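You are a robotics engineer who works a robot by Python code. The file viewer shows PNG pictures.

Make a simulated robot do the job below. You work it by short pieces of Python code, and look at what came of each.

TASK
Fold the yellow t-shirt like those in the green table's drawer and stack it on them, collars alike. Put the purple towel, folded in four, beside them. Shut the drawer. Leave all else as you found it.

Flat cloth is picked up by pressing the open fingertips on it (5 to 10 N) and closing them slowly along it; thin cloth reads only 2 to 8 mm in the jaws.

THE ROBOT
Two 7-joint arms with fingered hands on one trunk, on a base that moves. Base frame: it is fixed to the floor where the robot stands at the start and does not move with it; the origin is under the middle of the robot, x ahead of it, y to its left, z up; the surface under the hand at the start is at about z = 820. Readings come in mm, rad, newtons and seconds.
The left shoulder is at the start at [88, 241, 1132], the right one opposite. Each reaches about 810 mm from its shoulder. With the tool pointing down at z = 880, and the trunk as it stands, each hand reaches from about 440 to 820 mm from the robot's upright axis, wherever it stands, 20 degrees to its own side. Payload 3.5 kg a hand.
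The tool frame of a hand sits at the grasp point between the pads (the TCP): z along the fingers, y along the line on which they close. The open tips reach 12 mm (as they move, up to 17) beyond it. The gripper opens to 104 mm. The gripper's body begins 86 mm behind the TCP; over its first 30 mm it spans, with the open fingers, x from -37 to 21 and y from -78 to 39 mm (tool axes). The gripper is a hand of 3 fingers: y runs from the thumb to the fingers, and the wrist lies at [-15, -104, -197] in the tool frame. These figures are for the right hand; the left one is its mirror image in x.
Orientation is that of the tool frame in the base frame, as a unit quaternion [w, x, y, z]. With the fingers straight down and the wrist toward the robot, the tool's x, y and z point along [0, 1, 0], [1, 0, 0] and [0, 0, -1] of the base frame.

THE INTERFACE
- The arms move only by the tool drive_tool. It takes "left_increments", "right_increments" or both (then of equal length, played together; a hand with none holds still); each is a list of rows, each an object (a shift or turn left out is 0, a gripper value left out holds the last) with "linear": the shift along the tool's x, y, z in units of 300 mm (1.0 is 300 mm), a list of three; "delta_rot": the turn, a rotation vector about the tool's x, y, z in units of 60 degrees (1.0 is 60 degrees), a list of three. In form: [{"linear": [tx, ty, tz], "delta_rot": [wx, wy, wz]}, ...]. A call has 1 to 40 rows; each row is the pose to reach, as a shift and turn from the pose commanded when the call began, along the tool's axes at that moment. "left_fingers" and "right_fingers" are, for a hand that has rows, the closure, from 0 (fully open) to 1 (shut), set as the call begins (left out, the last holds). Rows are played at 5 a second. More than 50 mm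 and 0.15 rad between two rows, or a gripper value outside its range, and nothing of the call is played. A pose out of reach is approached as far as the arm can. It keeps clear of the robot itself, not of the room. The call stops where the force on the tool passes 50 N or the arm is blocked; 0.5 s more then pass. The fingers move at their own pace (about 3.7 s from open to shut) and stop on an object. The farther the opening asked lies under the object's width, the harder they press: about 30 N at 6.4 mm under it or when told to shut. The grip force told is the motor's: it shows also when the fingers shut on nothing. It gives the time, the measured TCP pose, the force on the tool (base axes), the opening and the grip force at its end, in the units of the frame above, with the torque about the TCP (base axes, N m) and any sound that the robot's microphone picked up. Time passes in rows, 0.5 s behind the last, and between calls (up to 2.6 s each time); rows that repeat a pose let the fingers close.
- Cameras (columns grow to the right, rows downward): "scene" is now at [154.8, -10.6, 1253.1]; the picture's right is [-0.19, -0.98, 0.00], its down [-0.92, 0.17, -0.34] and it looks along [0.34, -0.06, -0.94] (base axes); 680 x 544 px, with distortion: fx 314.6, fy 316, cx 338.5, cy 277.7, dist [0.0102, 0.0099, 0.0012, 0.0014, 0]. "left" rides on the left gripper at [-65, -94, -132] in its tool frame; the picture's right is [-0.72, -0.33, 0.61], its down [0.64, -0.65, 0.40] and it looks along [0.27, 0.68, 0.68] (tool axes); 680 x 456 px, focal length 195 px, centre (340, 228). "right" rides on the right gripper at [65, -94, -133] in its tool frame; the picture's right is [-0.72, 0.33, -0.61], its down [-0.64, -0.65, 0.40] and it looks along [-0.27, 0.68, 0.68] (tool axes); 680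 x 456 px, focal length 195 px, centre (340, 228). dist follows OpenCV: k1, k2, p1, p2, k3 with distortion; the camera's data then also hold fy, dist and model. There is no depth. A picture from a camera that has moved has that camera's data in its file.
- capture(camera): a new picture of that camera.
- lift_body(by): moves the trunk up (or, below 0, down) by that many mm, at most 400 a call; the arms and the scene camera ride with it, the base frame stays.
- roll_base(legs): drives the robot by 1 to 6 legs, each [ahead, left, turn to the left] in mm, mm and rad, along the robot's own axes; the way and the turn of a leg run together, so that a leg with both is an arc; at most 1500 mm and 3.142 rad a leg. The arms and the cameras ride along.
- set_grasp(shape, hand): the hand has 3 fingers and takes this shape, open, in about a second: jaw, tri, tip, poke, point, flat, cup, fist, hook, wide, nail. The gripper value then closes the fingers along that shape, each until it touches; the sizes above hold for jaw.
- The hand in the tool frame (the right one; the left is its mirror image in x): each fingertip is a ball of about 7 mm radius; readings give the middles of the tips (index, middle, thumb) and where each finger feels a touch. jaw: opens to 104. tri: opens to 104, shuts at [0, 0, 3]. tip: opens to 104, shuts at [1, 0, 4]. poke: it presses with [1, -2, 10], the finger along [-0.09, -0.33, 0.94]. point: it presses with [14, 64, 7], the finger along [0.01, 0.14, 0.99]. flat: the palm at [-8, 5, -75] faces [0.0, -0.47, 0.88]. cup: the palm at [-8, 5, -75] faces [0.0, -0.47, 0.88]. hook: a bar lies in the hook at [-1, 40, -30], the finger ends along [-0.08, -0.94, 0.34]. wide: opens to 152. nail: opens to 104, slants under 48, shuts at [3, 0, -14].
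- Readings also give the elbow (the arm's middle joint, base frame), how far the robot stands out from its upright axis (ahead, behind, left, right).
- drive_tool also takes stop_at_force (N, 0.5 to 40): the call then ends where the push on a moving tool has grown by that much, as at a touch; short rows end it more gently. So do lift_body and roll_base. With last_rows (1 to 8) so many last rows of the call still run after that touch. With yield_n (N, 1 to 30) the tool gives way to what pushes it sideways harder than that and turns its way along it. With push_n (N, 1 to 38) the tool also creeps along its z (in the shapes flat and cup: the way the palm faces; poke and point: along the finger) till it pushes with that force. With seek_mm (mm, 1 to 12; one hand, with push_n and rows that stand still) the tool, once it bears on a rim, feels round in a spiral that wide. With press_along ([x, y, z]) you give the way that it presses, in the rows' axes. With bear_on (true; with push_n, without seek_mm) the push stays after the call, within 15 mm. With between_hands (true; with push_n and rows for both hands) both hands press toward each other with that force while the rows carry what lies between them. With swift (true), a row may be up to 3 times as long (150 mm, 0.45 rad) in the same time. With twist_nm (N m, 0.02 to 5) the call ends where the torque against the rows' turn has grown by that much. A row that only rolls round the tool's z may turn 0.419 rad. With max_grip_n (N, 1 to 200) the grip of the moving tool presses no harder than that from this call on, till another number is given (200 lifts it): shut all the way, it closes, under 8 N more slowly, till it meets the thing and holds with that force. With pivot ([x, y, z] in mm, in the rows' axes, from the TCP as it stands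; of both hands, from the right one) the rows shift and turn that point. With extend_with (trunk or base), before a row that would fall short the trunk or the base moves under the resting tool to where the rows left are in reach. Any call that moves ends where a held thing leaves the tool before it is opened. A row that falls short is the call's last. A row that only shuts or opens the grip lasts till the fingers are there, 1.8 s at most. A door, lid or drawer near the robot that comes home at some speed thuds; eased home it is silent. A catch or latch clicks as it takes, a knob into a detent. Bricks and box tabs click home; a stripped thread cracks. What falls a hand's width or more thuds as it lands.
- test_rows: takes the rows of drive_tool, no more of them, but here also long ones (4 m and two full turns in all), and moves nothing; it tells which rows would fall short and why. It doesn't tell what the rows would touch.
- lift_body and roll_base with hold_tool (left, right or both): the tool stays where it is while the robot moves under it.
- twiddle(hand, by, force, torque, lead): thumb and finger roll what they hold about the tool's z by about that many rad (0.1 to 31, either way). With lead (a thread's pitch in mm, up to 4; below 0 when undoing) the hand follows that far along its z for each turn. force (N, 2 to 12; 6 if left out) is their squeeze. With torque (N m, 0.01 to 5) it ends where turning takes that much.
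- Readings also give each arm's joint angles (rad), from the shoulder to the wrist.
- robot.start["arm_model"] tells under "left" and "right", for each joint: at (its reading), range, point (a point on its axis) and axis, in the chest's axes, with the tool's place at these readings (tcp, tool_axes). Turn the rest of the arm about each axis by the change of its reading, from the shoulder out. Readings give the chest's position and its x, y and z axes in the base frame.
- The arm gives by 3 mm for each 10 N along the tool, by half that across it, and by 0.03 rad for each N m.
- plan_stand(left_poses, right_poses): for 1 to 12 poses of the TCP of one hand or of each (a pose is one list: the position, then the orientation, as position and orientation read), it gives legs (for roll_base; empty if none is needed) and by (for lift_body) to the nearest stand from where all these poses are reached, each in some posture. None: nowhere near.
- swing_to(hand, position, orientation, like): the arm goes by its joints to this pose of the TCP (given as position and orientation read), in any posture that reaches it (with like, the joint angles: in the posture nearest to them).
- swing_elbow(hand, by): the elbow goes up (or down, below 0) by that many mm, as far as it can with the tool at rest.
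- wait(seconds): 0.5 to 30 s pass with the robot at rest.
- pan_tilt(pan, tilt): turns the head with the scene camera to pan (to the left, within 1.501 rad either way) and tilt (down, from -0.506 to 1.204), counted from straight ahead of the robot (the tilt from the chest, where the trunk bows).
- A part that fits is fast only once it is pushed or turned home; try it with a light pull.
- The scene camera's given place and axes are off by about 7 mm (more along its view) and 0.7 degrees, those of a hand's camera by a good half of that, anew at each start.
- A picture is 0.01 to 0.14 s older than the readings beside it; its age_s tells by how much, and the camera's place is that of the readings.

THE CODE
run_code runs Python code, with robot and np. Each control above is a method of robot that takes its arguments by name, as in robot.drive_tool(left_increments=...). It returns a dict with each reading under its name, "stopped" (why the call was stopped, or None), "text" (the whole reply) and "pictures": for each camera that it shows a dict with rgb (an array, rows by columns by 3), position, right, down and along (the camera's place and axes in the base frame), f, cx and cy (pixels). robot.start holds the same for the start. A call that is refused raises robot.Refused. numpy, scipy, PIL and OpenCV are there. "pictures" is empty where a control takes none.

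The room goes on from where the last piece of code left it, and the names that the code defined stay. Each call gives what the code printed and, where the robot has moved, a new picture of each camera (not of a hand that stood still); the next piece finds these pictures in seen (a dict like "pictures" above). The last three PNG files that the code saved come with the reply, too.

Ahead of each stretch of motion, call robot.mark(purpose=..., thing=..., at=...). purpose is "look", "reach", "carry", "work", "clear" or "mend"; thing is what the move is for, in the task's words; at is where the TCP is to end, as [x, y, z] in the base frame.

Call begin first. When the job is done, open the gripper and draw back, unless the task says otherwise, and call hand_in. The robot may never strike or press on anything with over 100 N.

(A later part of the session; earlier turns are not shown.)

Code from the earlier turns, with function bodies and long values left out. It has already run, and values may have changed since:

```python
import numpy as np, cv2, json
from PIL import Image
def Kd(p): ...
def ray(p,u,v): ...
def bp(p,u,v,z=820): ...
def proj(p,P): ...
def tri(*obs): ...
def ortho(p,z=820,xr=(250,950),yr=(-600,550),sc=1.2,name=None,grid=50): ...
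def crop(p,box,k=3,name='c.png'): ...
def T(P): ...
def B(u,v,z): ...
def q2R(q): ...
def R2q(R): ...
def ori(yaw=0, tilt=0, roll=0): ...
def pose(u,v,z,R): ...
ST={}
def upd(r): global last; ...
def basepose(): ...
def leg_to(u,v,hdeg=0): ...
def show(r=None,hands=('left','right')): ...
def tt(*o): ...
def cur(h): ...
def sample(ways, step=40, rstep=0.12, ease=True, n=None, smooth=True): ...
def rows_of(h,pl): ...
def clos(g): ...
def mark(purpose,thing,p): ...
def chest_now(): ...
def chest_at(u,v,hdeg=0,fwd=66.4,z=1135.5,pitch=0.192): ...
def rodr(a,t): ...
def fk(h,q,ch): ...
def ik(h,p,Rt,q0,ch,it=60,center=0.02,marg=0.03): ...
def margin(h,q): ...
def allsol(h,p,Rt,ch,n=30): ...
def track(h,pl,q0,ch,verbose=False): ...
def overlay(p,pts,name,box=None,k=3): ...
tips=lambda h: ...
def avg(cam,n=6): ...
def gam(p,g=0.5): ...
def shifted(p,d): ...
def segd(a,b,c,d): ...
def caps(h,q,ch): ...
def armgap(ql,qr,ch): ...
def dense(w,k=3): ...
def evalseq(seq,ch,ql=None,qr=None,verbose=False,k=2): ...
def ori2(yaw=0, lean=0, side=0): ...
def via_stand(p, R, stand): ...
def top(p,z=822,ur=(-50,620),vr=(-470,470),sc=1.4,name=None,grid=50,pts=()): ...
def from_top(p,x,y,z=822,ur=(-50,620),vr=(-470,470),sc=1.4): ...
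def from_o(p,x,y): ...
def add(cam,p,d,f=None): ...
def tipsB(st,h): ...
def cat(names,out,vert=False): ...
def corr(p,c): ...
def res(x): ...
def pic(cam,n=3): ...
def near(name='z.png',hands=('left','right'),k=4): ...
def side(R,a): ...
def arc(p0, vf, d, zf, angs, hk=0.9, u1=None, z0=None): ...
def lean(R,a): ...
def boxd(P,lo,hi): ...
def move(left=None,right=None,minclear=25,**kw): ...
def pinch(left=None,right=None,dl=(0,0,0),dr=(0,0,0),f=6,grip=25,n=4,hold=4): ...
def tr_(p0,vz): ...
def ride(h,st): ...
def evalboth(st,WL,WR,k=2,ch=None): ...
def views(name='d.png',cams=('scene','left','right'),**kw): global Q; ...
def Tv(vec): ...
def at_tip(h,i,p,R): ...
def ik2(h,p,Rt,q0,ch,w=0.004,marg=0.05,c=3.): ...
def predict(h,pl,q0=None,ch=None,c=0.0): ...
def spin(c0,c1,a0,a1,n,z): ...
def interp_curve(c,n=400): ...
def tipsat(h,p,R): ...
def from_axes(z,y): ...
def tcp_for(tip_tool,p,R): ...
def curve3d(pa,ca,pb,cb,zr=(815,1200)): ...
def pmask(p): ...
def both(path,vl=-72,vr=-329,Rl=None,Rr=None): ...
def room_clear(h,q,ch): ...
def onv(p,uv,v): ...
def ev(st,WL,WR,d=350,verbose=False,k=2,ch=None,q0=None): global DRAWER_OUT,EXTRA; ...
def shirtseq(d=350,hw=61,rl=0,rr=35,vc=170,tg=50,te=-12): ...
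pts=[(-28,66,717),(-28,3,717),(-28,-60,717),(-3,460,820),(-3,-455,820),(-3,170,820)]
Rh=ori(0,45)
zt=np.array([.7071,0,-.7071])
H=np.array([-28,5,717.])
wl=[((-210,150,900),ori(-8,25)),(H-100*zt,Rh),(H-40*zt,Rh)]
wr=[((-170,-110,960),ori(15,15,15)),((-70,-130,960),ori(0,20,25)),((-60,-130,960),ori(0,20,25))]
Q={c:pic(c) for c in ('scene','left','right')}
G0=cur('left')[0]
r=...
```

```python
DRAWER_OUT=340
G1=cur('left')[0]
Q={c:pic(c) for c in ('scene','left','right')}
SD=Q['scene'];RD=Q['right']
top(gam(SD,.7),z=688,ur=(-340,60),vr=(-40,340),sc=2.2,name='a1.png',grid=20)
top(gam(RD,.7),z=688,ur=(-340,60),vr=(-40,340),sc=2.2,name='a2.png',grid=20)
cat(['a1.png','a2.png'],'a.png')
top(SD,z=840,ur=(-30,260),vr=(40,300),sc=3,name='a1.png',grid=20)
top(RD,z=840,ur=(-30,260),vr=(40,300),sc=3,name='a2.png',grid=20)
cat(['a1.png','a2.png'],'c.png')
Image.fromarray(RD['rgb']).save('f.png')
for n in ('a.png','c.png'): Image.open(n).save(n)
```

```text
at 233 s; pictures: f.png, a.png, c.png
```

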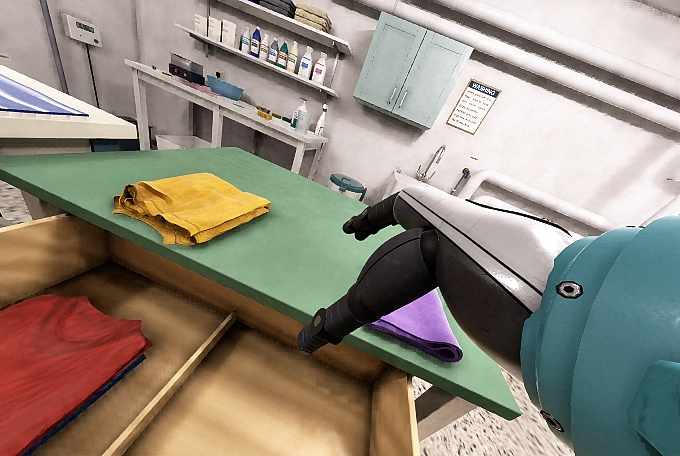

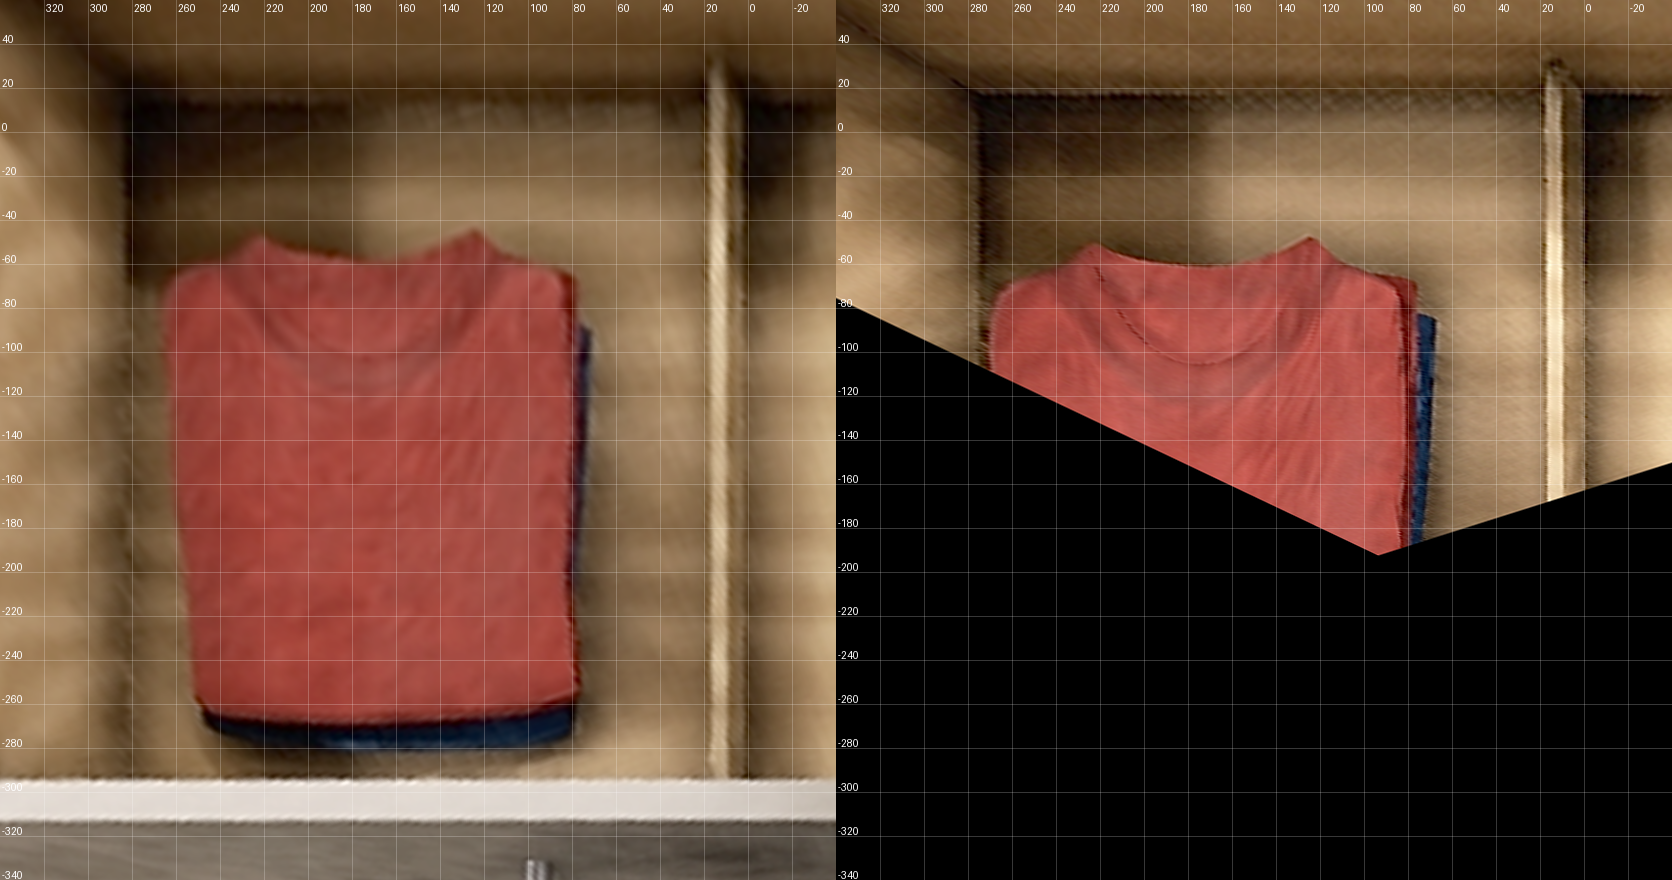

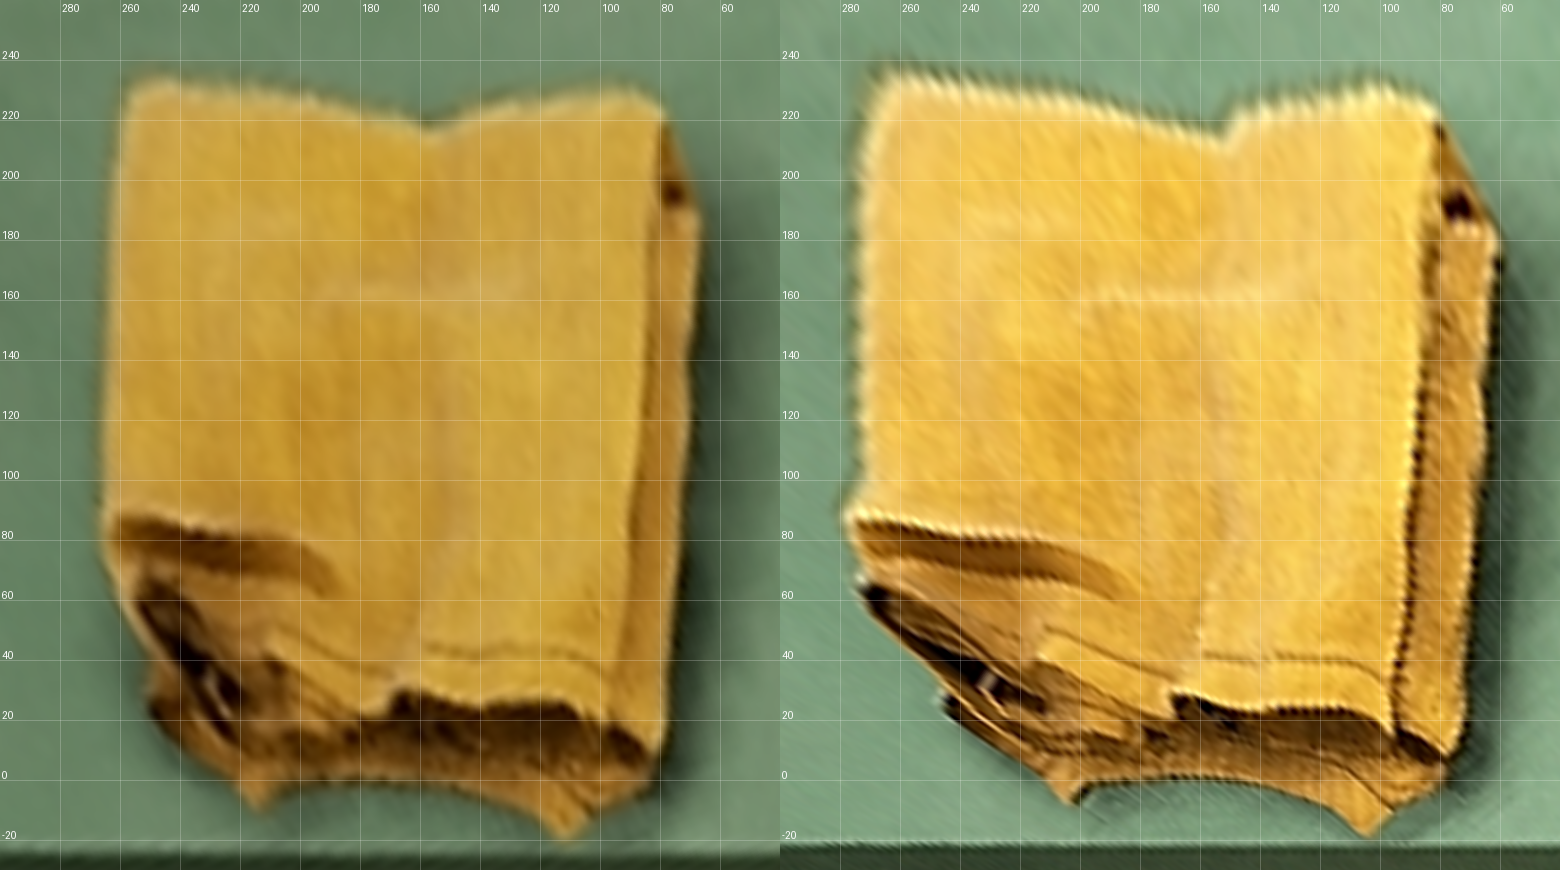

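```python
mark('clear','drawer handle',G1-50*zt+np.array([0,20,110]))
r=move(left=[(None,None)],n=1,hold=2,lf=clos(24),quiet=True)
p=cur('left')[0]
r=move(left=[(p-45*zt,Rh),(p-50*zt+np.array([15,25,70]),ori(0,40)),(np.array([-350,70,865.]),ori(0,35))],step=40)
EXTRA={'shirt':([10,80,820],[228,260,850])}
wl=[((-170,175,900),ori(0,30,-2)),((20,240,878),ori(0,25,-3))]
wr=[((-30,-20,930),ori(0,21,27)),((22,106,878),ori(0,23,28))]
move(left=wl,right=wr,test=True)
```

```text
Traceback (most recent call last):
  File "code118", line 5, in <module>
    r=move(left=[(p-45*zt,Rh),(p-50*zt+np.array([15,25,70]),ori(0,40)),(np.array([-350,70,865.]),ori(0,35))],step=40)
  File "code41", line 35, in move
    if 'short' in t['text'] and not kw.pop('force',False): raise RuntimeError(t['text'][:400])
                                                           ^^^^^^^^^^^^^^^^^^^^^^^^^^^^^^^^^^^
RuntimeError: left hand would fall short: row 4, 5, 6 (row 4: joint 4 at its end (1 is at the shoulder); short by 14.0 mm and 0.017 rad; the last pose is in reach with the trunk moved by 50.0 mm; with extend_with the robot looks for a place from which the rows are in reach)
left fingertips at the last pose, as now bent (base frame): [[28.0, 150.0, 873.0], [33.0, 166.0, 872.0], [0.0, 168.0, 851.0]]
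at 235 s; pictures: scene, left
```

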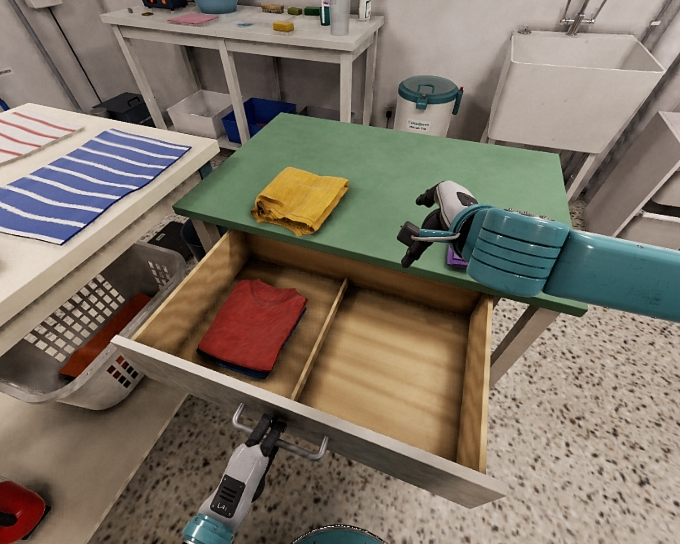

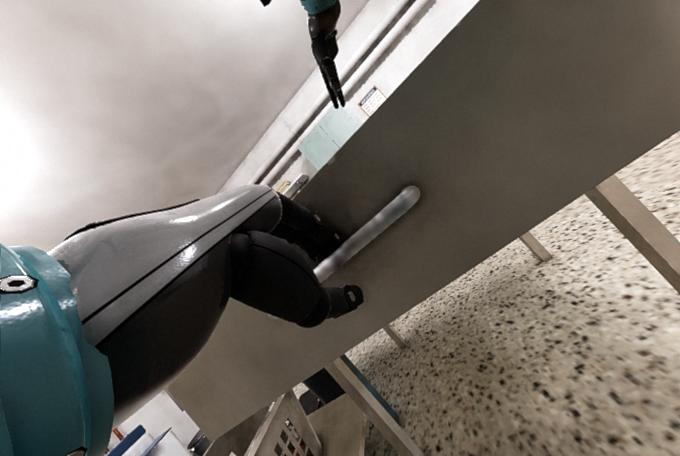

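```python
p=cur('left')[0]
w=[(p-42*zt,Rh),((-392,55,795),ori(0,50)),((-345,120,850),ori(0,50)),((-280,160,868),ori(0,46))]
mark('reach','yellow t-shirt',(20,240,878))
r=move(left=w,step=40)
EXTRA={'shirt':([10,80,820],[228,260,850])}
wl=[((-130,205,895),ori(0,33,-2)),((20,240,878),ori(0,25,-3))]
wr=[((-30,-20,930),ori(0,21,27)),((22,106,878),ori(0,23,28))]
move(left=wl,right=wr,test=True)
```

```text
t 236.9 stopped None base [-636.8 -205.4   19.6] chest [-283.2, 10.1, 1136.2] trunk [-230.0, 524.0]
  left T [-278.2  158.7  868.3] F [-2.8  1.8  1.5] gap 22.6 grip 0.0 elbow [-732.3  302.4  996. ] q [-0.08, 1.15, -0.45, 2.36, -0.84, -0.55, 1.67]
  extra {"left joints allow a turn about the tool's z of": [4.538, -2.094]}
  predict left clear 80 upper/pile err 0 q [1.42, 0.56, -1.33, 1.03, 1.16, -0.39, 0.2] elbow [-435.1  266.4 1048.2]
  predict right clear 109 wrist/shirt err 0 q [1.39, -0.05, -1.44, 0.98, 0.07, -0.97, 1.86] elbow [-221.  -265.5 1025.6]
TEST 9 rows: every row is in reach
left fingertips at the last pose, as now bent (base frame): [[434.0, 175.0, 881.0], [441.0, 191.0, 880.0], [403.0, 194.0, 865.0]]
right fingertips at the last pose, as now bent (base frame): [[421.0, 49.0, 898.0], [423.0, 33.0, 893.0], [322.0, 81.0, 853.0]]
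at 237 s; pictures: scene, left
```

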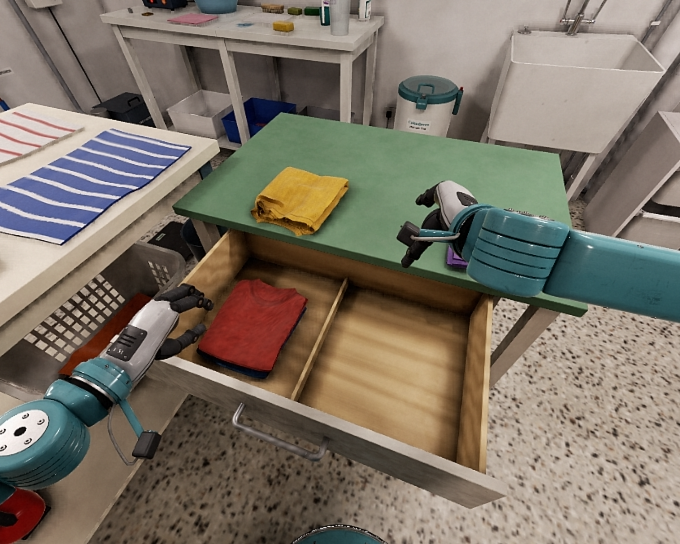

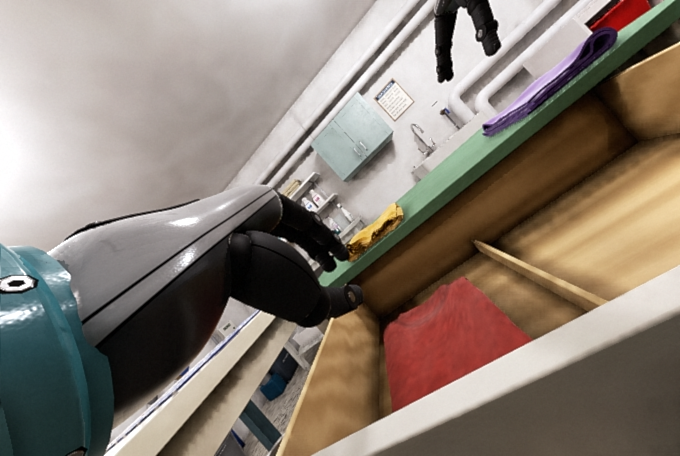

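```python
r=move(left=wl,right=wr,lf=0,rf=0)
Q={c:pic(c) for c in ('scene','left','right')}
crop(gam(Q['left'],.8),(290,170,470,350),5,'a1.png');crop(gam(Q['right'],.8),(180,150,360,330),5,'a2.png');cat(['a1.png','a2.png'],'a.png')
print(tipsat('left',*cur('left')),tipsat('right',*cur('right')))
```

```text
t 239.8 stopped None base [-636.7 -205.4   19.6] chest [-282.9, 10.1, 1135.8] trunk [-230.0, 524.0]
  left T [ 19.6 240.7 875.7] F [-1.3  1.   1. ] gap 97.7 grip 0.1 elbow [-433.6  269.4 1058. ] q [1.47, 0.57, -1.44, 1.03, 1.19, -0.34, 0.27]
  right T [ 22.6 105.6 877.5] F [-0.2  1.   1.2] gap 102.9 grip 0.0 elbow [-217.9 -265.8 1031. ] q [1.41, -0.05, -1.48, 0.98, 0.1, -0.96, 1.88]
  extra {"left joints allow a turn about the tool's z of": [0.0, 0.0], "right joints allow a turn about the tool's z of": [0.698, -1.571]}
[array([ 70.7, 234.4, 894.6]), array([ 75. , 251.9, 896.5]), array([-32.5, 240.5, 849.1])] [array([ 73. , 112.6, 896.9]), array([ 81. ,  97.7, 892.2]), array([-31.9, 106.8, 852.5])]
at 241 s; pictures: scene, right, left, a.png
```

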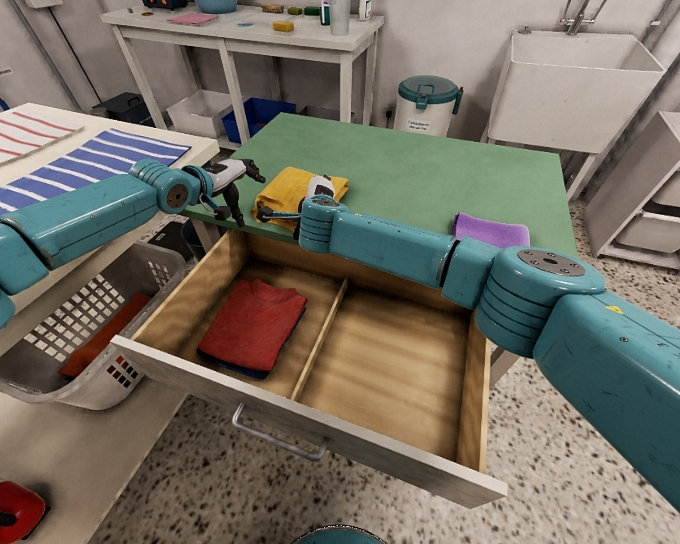

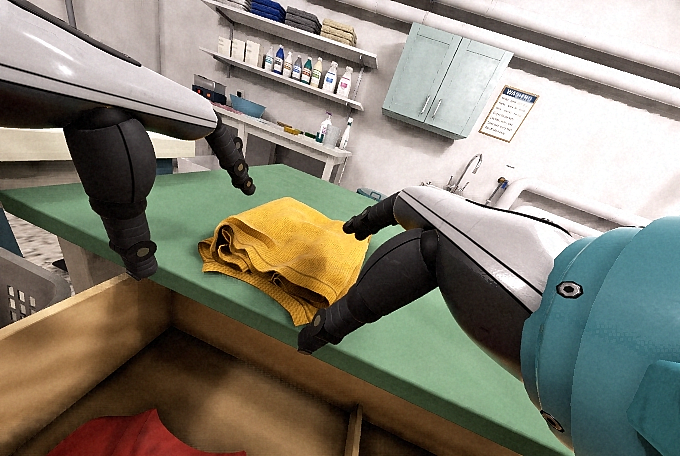

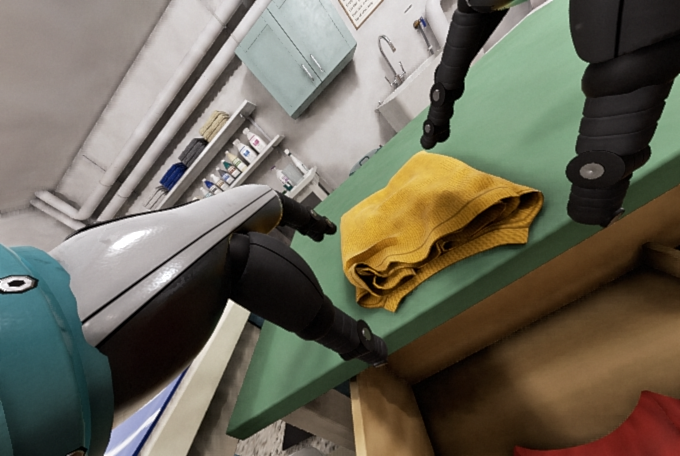

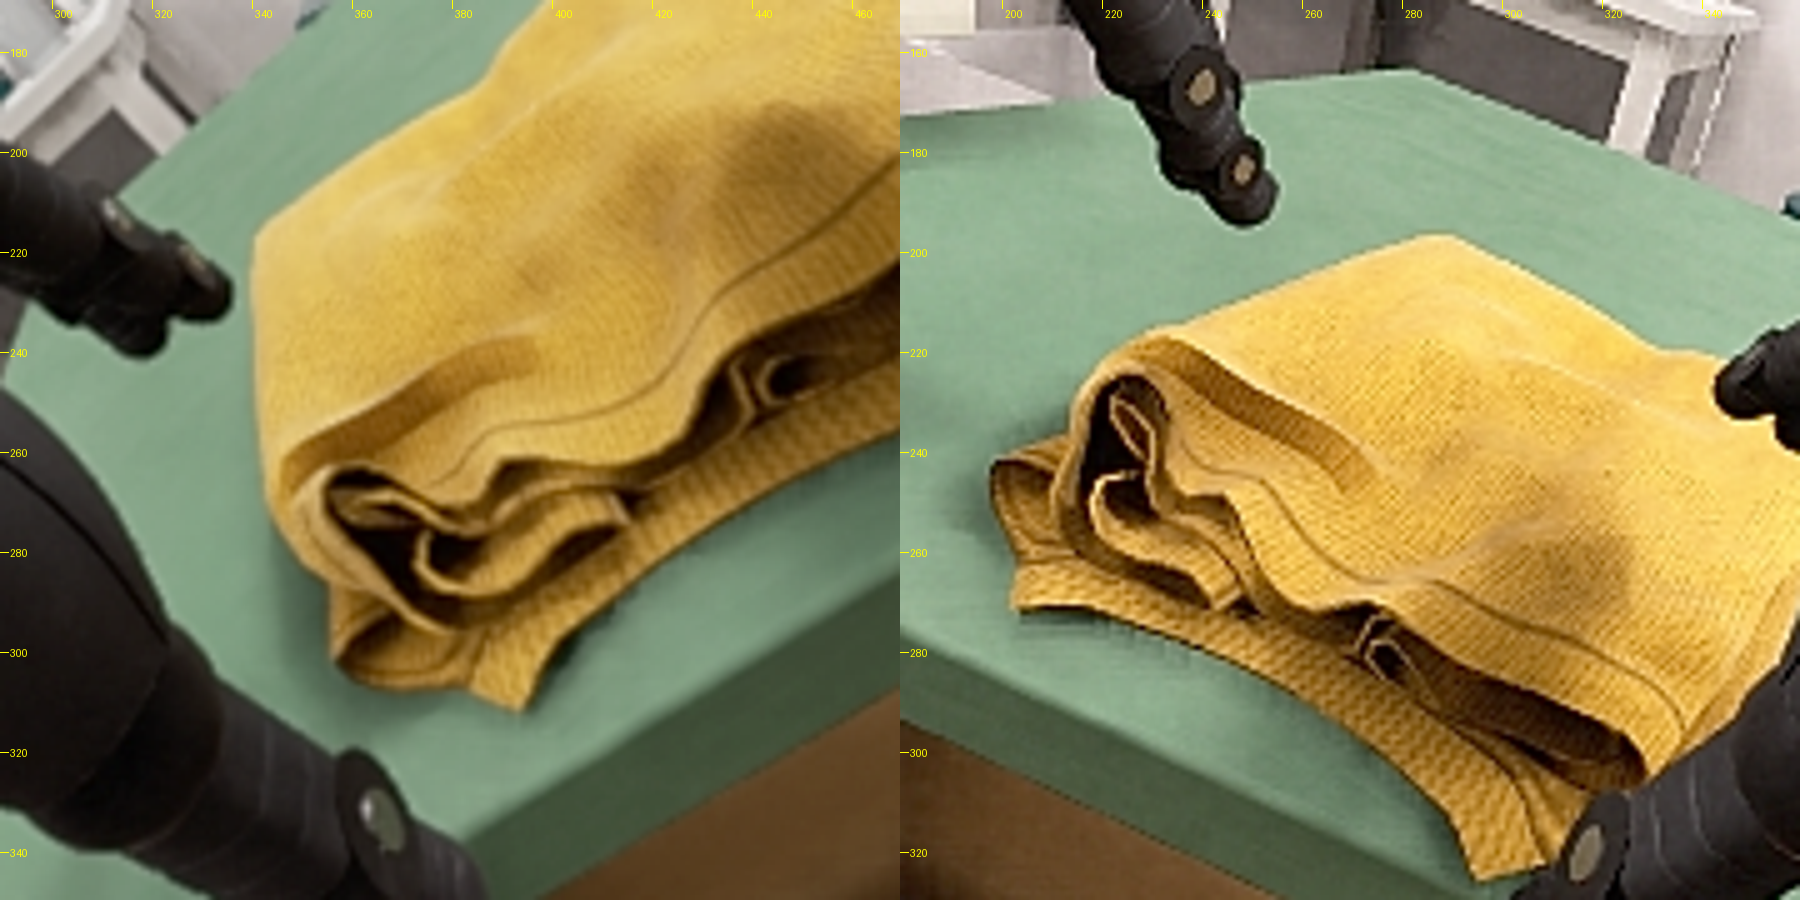

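```python
L_,R_=Q['left'],Q['right']
for n,a,b in (('loop top',(358,262),(226,224)),('crease',(389,261),(245,248)),('collar tip L',(394,311),(202,271)),('shoulder L',(356,301),(198,243)),('loop bottom',(380,296),(217,263)),('ridge',(347,258),(233,216)),('ridge end',(398,238),(274,245)),('hem mid',(422,262),(262,272)),('hem mid2',(437,237),(275,270)),('inner end',(416,274),(243,271)),('far left',(341,217),(288,196))):
    print(n,end=' ');tt((L_,*a),(R_,*b))
crop(gam(Q['left'],.8),(420,140,560,270),6,'a1.png');crop(gam(Q['right'],.8),(260,210,400,340),6,'a2.png');cat(['a1.png','a2.png'],'a.png')
```

```text
loop top [ 33.5 227.7 865.8] [0.0, 0.0]
crease [ 40.5 207.7 841.5] [0.1, 0.1]
collar tip L [  7.2 228.4 821.8] [0.1, 0.1]
shoulder L [ 31.5 257.6 831.1] [1.4, 1.4]
loop bottom [ 41.3 240.3 807.7] [3.2, 3.2]
ridge [ 61.7 242.1 859.9] [0.2, 0.2]
ridge end [ 68.9 188.7 838.5] [0.8, 0.8]
hem mid [ 44.3 185.  815.4] [0.4, 0.4]
hem mid2 [ 24.8 162.2 844.7] [0.2, 0.2]
inner end [ 22.8 195.  827.4] [0.2, 0.2]
far left [215.8 247.8 849.1] [0.5, 0.5]
at 241 s; pictures: a.png
```

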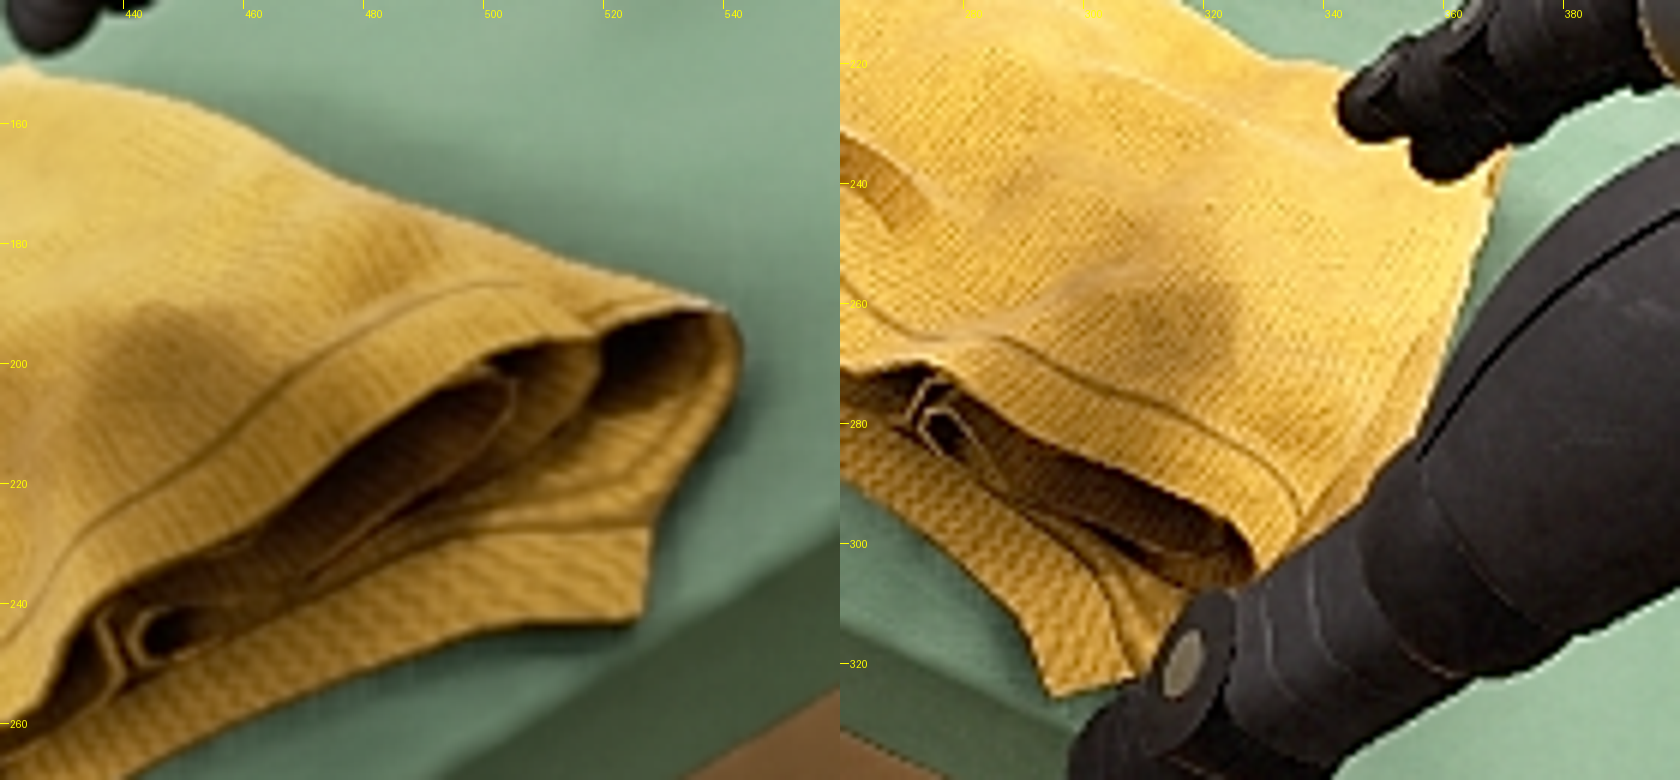

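```python
EXTRA={}
Rr_=ori(0,21,28);Rs=ori(0,23,-20);Rl_=ori(0,21,-6)
print(ST['left_finger_gap'],ST['left_fingertips'])
upd(robot.wait(seconds=0.5)) if False else None
tipL=[np.array(t) for t in ([-6,59,3],[11,59,4],[0,-60,2])];tipR=[np.array(t) for t in ([6,59,3],[-11,59,4],[0,-60,2])]
def tp(tip,p,R): return np.array(p,float)-Tv(R.apply(tip))
pR=tp(tipR[1],(88,106,839),Rr_)
wl=[(tp(tipL[1],(50,206,880),Rs),Rs),(tp(tipL[1],(48,204,851),Rs),Rs)]
wr=[(pR+np.array([-3,0,20]),Rr_),(pR,Rr_)]
print(pR,[np.round(pR+Tv(Rr_.apply(t))) for t in tipR],[np.round(wl[-1][0]+Tv(Rs.apply(t))) for t in tipL])
mark('work','yellow t-shirt',tp(tipL[1],(52,252,843),Rs))
move(left=wl,right=wr,test=True)
_=ev(tuple(basepose()),[cur('left')]+wl,[cur('right')]+wr,d=340,ch=chest_now(),q0={h:ST[h+'_joint angles'] for h in ('left','right')})
```

```text
97.7 [[-6.3, 54.3, 4.7], [11.1, 59.0, 3.9], [0.1, -58.5, 2.1]]
[ 29.8 113.8 826. ] [array([ 85., 121., 847.]), array([ 88., 106., 839.]), array([-26., 115., 803.])] [array([ 45., 188., 857.]), array([ 48., 204., 851.]), array([-64., 194., 810.])]
  predict left clear 110 wrist/sideL err 0 q [1.25, 0.56, -1.16, 1.0, 1.76, -0.42, -0.33] elbow [-450.9  262.1 1009.3]
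  predict right clear 74 wrist/green err 0 q [1.35, -0.17, -1.49, 0.69, 0.05, -0.78, 1.93] elbow [-243.3 -237.  1015.4]
TEST 5 rows: every row is in reach
left fingertips at the last pose, as now bent (base frame): [[420.0, 131.0, 855.0], [432.0, 143.0, 852.0], [325.0, 175.0, 811.0]]
right fingertips at the last pose, as now bent (base frame): [[432.0, 54.0, 845.0], [433.0, 37.0, 840.0], [332.0, 87.0, 803.0]]
(np.float64(-636.7023631654184), np.float64(-205.3589071347326), np.float64(19.559239276068283))  | l err 0 marg 0.96 clear 110 wrist/sideL | r err 0 marg 0.23 clear 74 wrist/green | gap 31
at 242 s; pictures: scene
```

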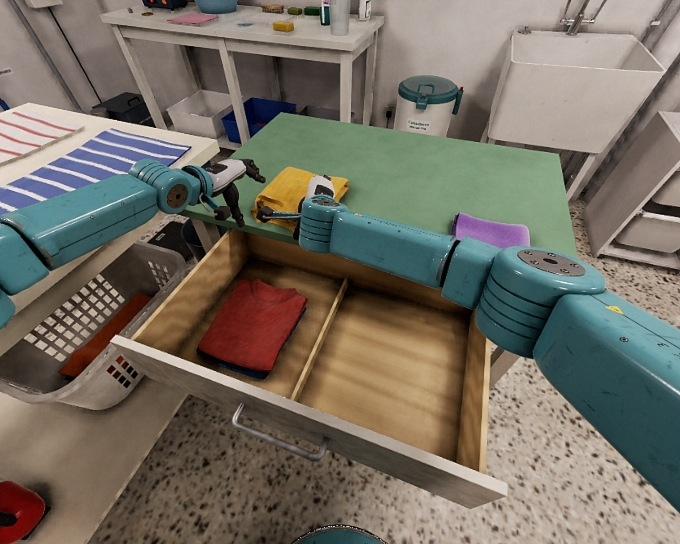

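```python
r=move(left=wl,right=wr,step=25)
r=move(left=[(tp(tipL[1],(48,228,849),Rs),Rs),(tp(tipL[1],(49,252,843),Rs),Rs)],step=12)
Q={c:pic(c) for c in ('scene','left','right')}
crop(gam(Q['left'],.8),(290,150,470,330),5,'a1.png');crop(gam(Q['right'],.8),(180,130,360,310),5,'a2.png');cat(['a1.png','a2.png'],'a.png')
```

```text
t 245.2 stopped None base [-636.7 -205.4   19.6] chest [-283.1, 10.1, 1135.8] trunk [-230.0, 524.0]
  left T [-10.1 195.2 835.4] F [-1.3  1.5  2.4] gap 97.7 grip 0.0 elbow [-451.4  265.6 1015. ] q [1.27, 0.57, -1.23, 1.01, 1.8, -0.39, -0.32]
  right T [ 29.6 113.6 826.7] F [-1.   0.5  1.3] gap 102.9 grip 0.0 elbow [-244.1 -237.4 1014. ] q [1.34, -0.17, -1.48, 0.7, 0.03, -0.79, 1.93]
  extra {"left joints allow a turn about the tool's z of": [0.0, 0.0], "right joints allow a turn about the tool's z of": [0.349, -1.222]}
t 247.1 stopped None base [-636.7 -205.4   19.6] chest [-283.0, 10.1, 1135.8] trunk [-230.0, 524.0]
  left T [ -7.9 242.2 827. ] F [-0.9  0.7  2.5] gap 97.7 grip 0.0 elbow [-437.2  248.6 1008. ] q [1.24, 0.49, -1.01, 0.73, 1.96, -0.58, -0.71]
  extra {"left joints allow a turn about the tool's z of": [0.175, 0.0]}
at 249 s; pictures: scene, right, left, a.png
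```

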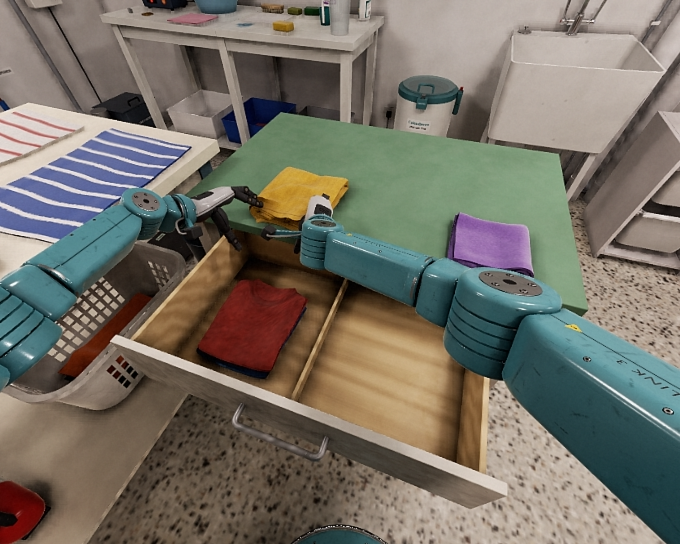

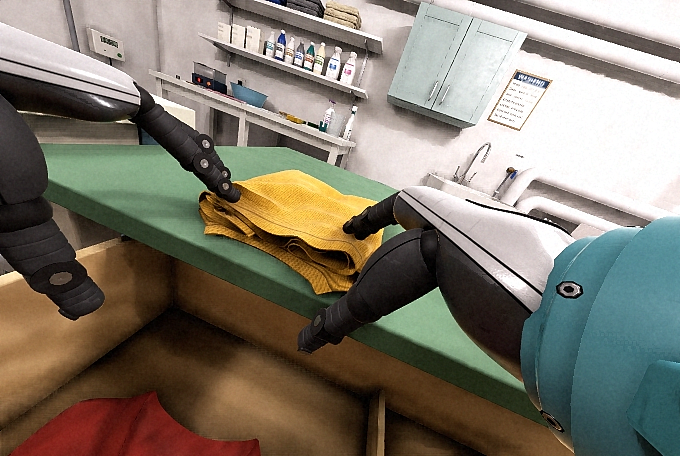

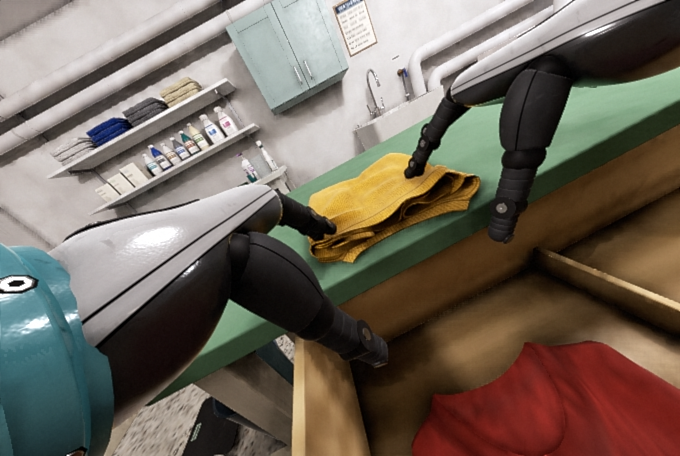

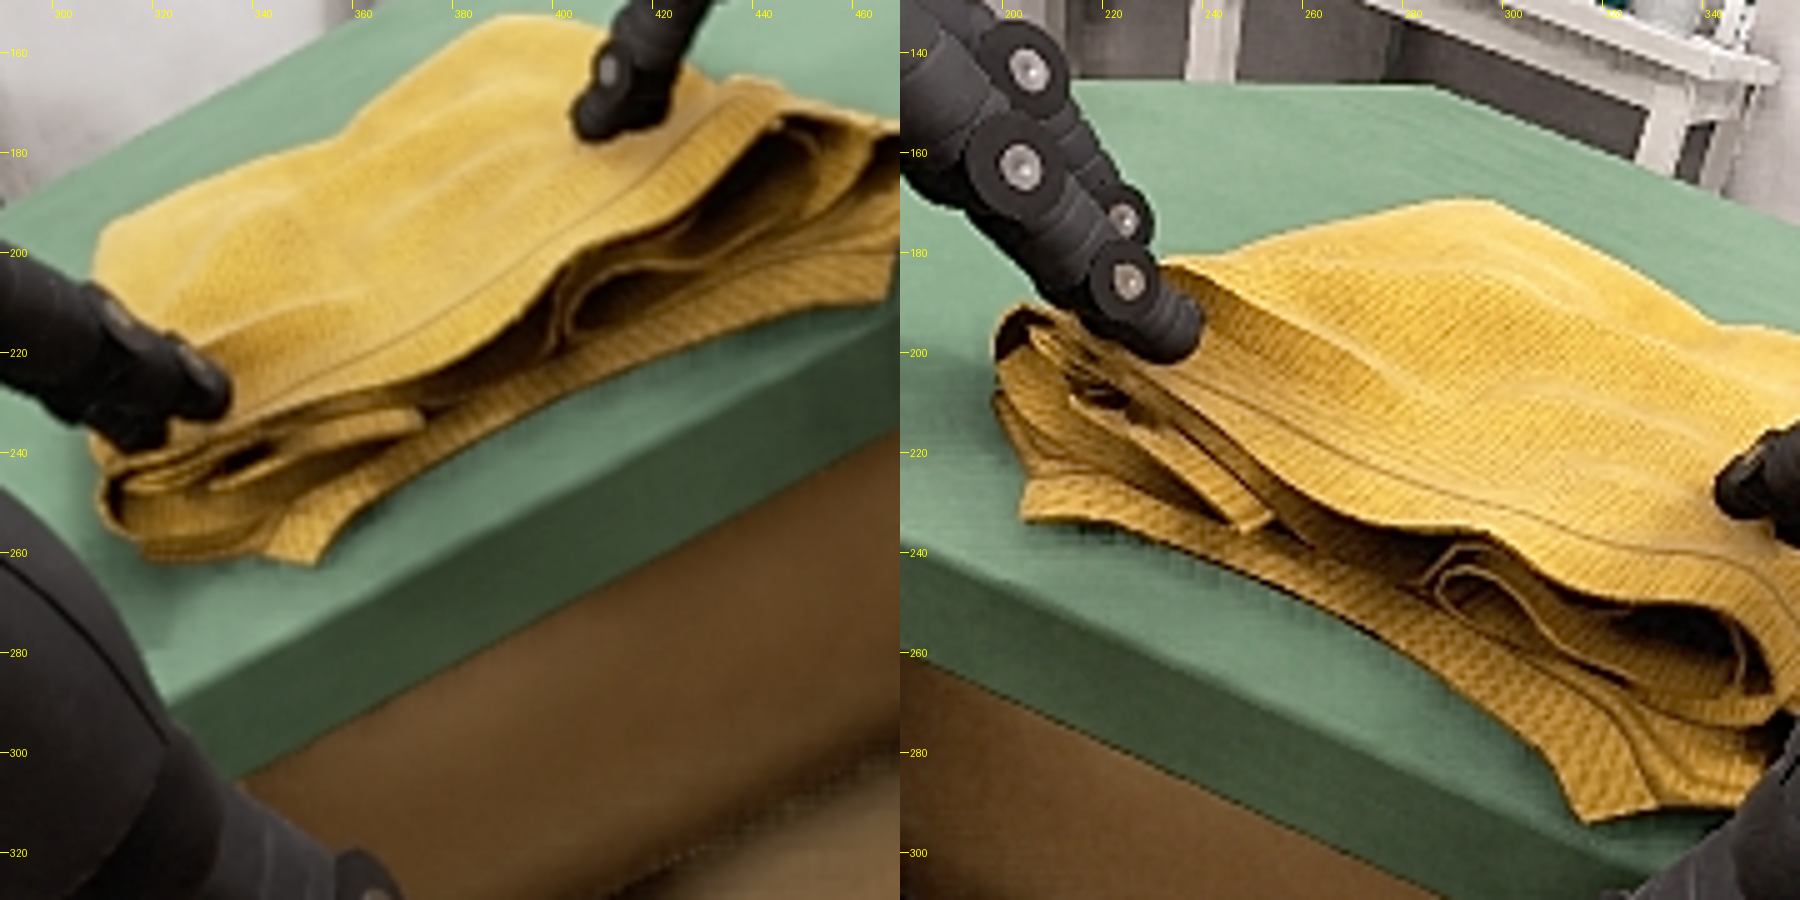

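```python
Rl_=ori(0,21,-5)
pL=tp(tipL[1],(89,244,839),Rl_)
mark('work','yellow t-shirt',pL+np.array([-78,-30,-4]))
r=move(left=[(tp(tipL[1],(54,252,872),Rs),None),(pL+np.array([-5,0,32]),Rl_),(pL,Rl_)],step=25)
r=move(left=[(None,None)],right=[(None,None)],n=1,hold=6,push_n=3.5)
print(tipsat('left',*cur('left')),tipsat('right',*cur('right')),ST['left_touch'],r.get('right_touch'))
Q={c:pic(c) for c in ('scene','left','right')}
crop(gam(Q['left'],.8),(290,150,500,330),4,'a1.png');crop(gam(Q['right'],.8),(180,130,390,310),4,'a2.png');cat(['a1.png','a2.png'],'a.png')
```

```text
t 250.4 stopped None base [-636.7 -205.4   19.6] chest [-283.2, 10.1, 1136.0] trunk [-230.0, 524.0]
  left T [ 32.6 233.8 822.3] F [-1.6  0.9  2.5] gap 97.7 grip 0.0 elbow [-403.7  226.3 1034. ] q [1.4, 0.39, -1.37, 0.69, 1.63, -0.35, -0.28]
  extra {"left joints allow a turn about the tool's z of": [0.0, 0.0]}
t 252.2 stopped None base [-636.7 -205.4   19.6] chest [-283.3, 10.1, 1136.0] trunk [-230.0, 524.0]
  left T [ 32.4 233.9 821.7] F [-1.5  1.4  2.8] gap 96.4 grip 0.0 elbow [-403.7  226.3 1034. ] q [1.4, 0.39, -1.37, 0.69, 1.63, -0.35, -0.28]
  right T [ 30.9 114.9 824.3] F [-1.1  0.5  1.6] gap 102.9 grip 0.0 elbow [-246.8 -233.1 1014. ] q [1.34, -0.18, -1.48, 0.66, 0.03, -0.76, 1.93]
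  extra {'left_mean force': [-0.97, 1.62, 2.49], 'right_mean force': [-0.7, 0.88, 1.24], "left joints allow a turn about the tool's z of": [0.0, 0.0], "right joints allow a turn about the tool's z of": [0.349, -1.222]}
[array([ 88. , 227.7, 841.3]), array([ 89.2, 244.3, 838.3]), array([-21.3, 233.9, 798.4])] [array([ 81.7, 121.9, 842.7]), array([ 89.7, 107. , 837.8]), array([-24. , 116.1, 800.4])] [None, [11.6, 38.6, -0.1], None] None
at 254 s; pictures: scene, left, a.png
```

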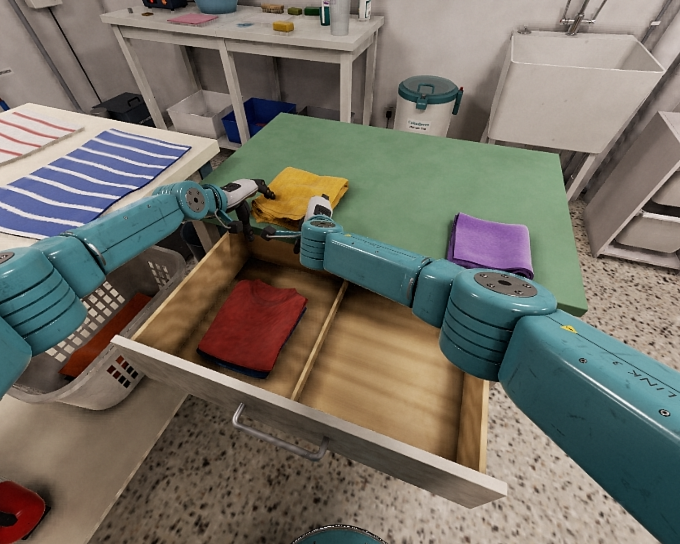

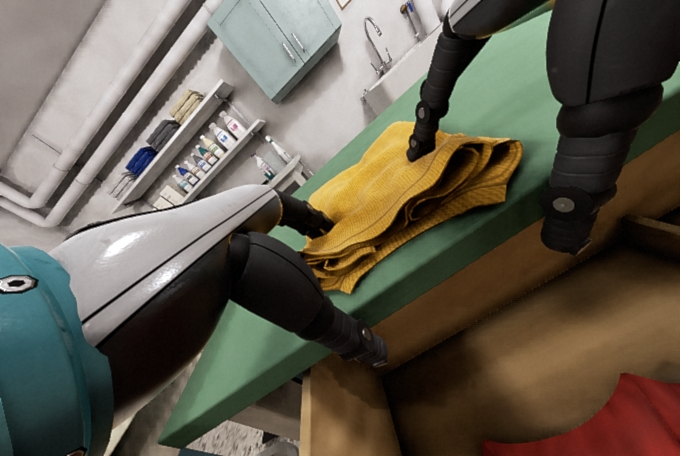

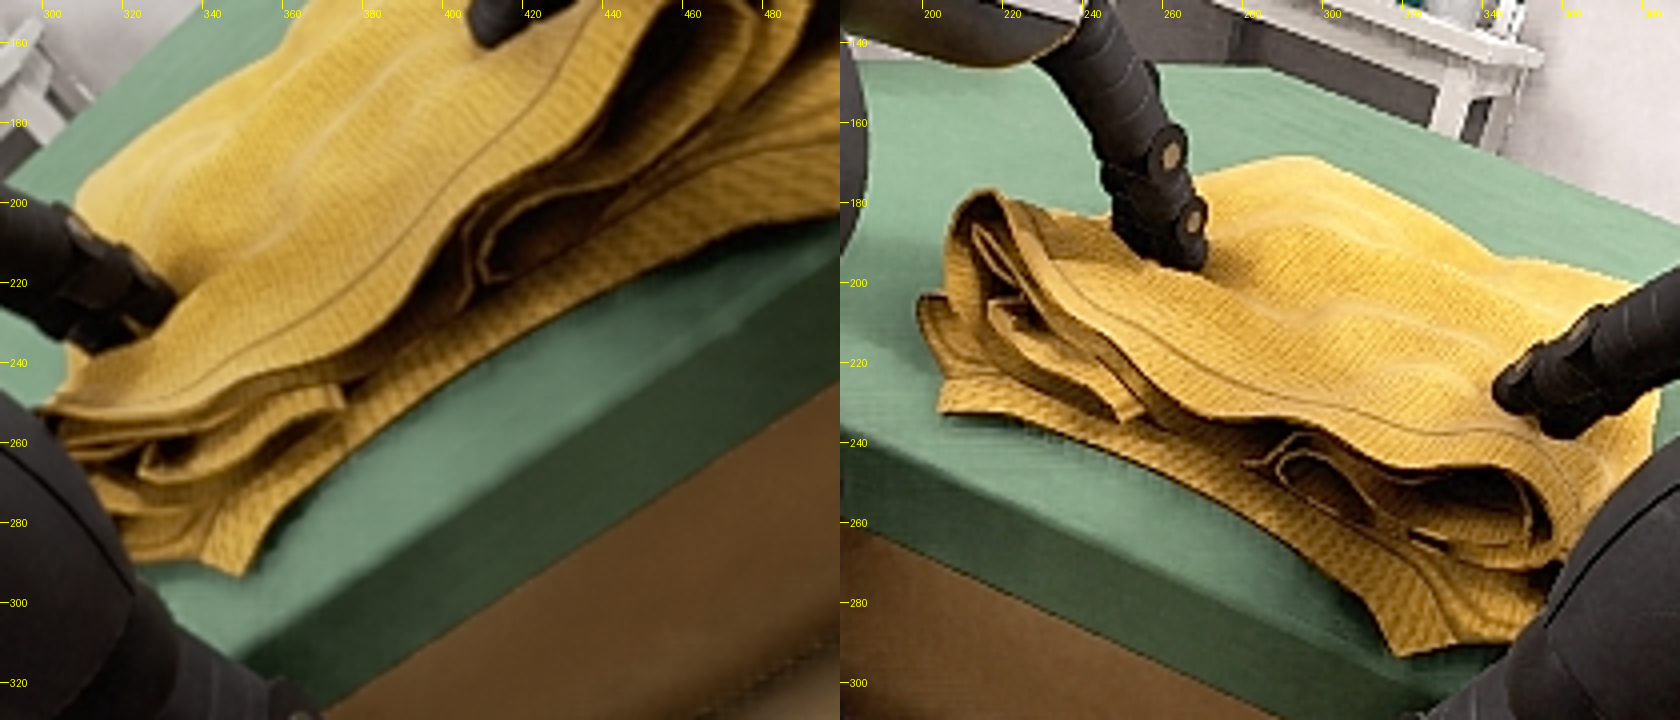

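```python
r=move(left=[(None,None)],right=[(None,None)],n=1,hold=5,push_n=6)
pl_,pr_=cur('left')[0],cur('right')[0]
r=move(left=[(pl_+np.array([-79,-28,0]),None)],right=[(pr_+np.array([-74,-28,0]),None)],step=9,push_n=6)
print(tipsat('left',*cur('left')),tipsat('right',*cur('right')))
Q={c:pic(c) for c in ('scene','left','right')}
crop(gam(Q['left'],.8),(290,130,540,360),4,'a1.png');crop(gam(Q['right'],.8),(160,130,410,360),4,'a2.png');cat(['a1.png','a2.png'],'a.png')
```

```text
t 257.2 stopped None base [-636.7 -205.4   19.6] chest [-283.7, 10.0, 1136.1] trunk [-230.0, 524.0]
  left T [ 34.4 233.3 817.8] F [-1.5  2.3  3.4] gap 95.8 grip 0.1 elbow [-401.2  219.8 1031. ] q [1.38, 0.36, -1.34, 0.65, 1.66, -0.35, -0.34]
  right T [ 32.5 116.6 821.1] F [-1.9 -0.2  3.3] gap 103.8 grip 0.2 elbow [-251.6 -226.4 1015. ] q [1.34, -0.21, -1.48, 0.6, 0.01, -0.74, 1.94]
  extra {'left_mean force': [-0.56, 2.05, 2.65], 'right_mean force': [-1.17, 0.52, 2.27], "left joints allow a turn about the tool's z of": [0.0, 0.0], "right joints allow a turn about the tool's z of": [0.175, -1.047]}
t 260.1 stopped None base [-636.7 -205.4   19.6] chest [-284.8, 9.9, 1136.3] trunk [-230.0, 524.0]
  left T [-38.8 204.3 815.6] F [ 1.6  2.5 12.3] gap 96.1 grip 0.1 elbow [-479.3  284.7 1013. ] q [1.24, 0.68, -1.31, 1.32, 0.75, -0.39, 0.61]
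  right T [-32.7  99.  814.1] F [ 2.9  2.2 15.3] gap 96.4 grip 0.0 elbow [-237.8 -277.9  982. ] q [1.23, -0.03, -1.5, 1.1, -0.12, -1.05, 2.0]
  extra {"left joints allow a turn about the tool's z of": [0.0, -2.094], "right joints allow a turn about the tool's z of": [0.873, -1.92]}
[array([ 11.4, 197.1, 833.4]), array([ 17.6, 214.8, 834. ]), array([-91.8, 204.2, 790.9])] [array([ 20.3, 105.1, 838.4]), array([ 27.7,  91.9, 832.9]), array([-86.7, 100.1, 788.2])]
at 262 s; pictures: scene, right, left, a.png
```

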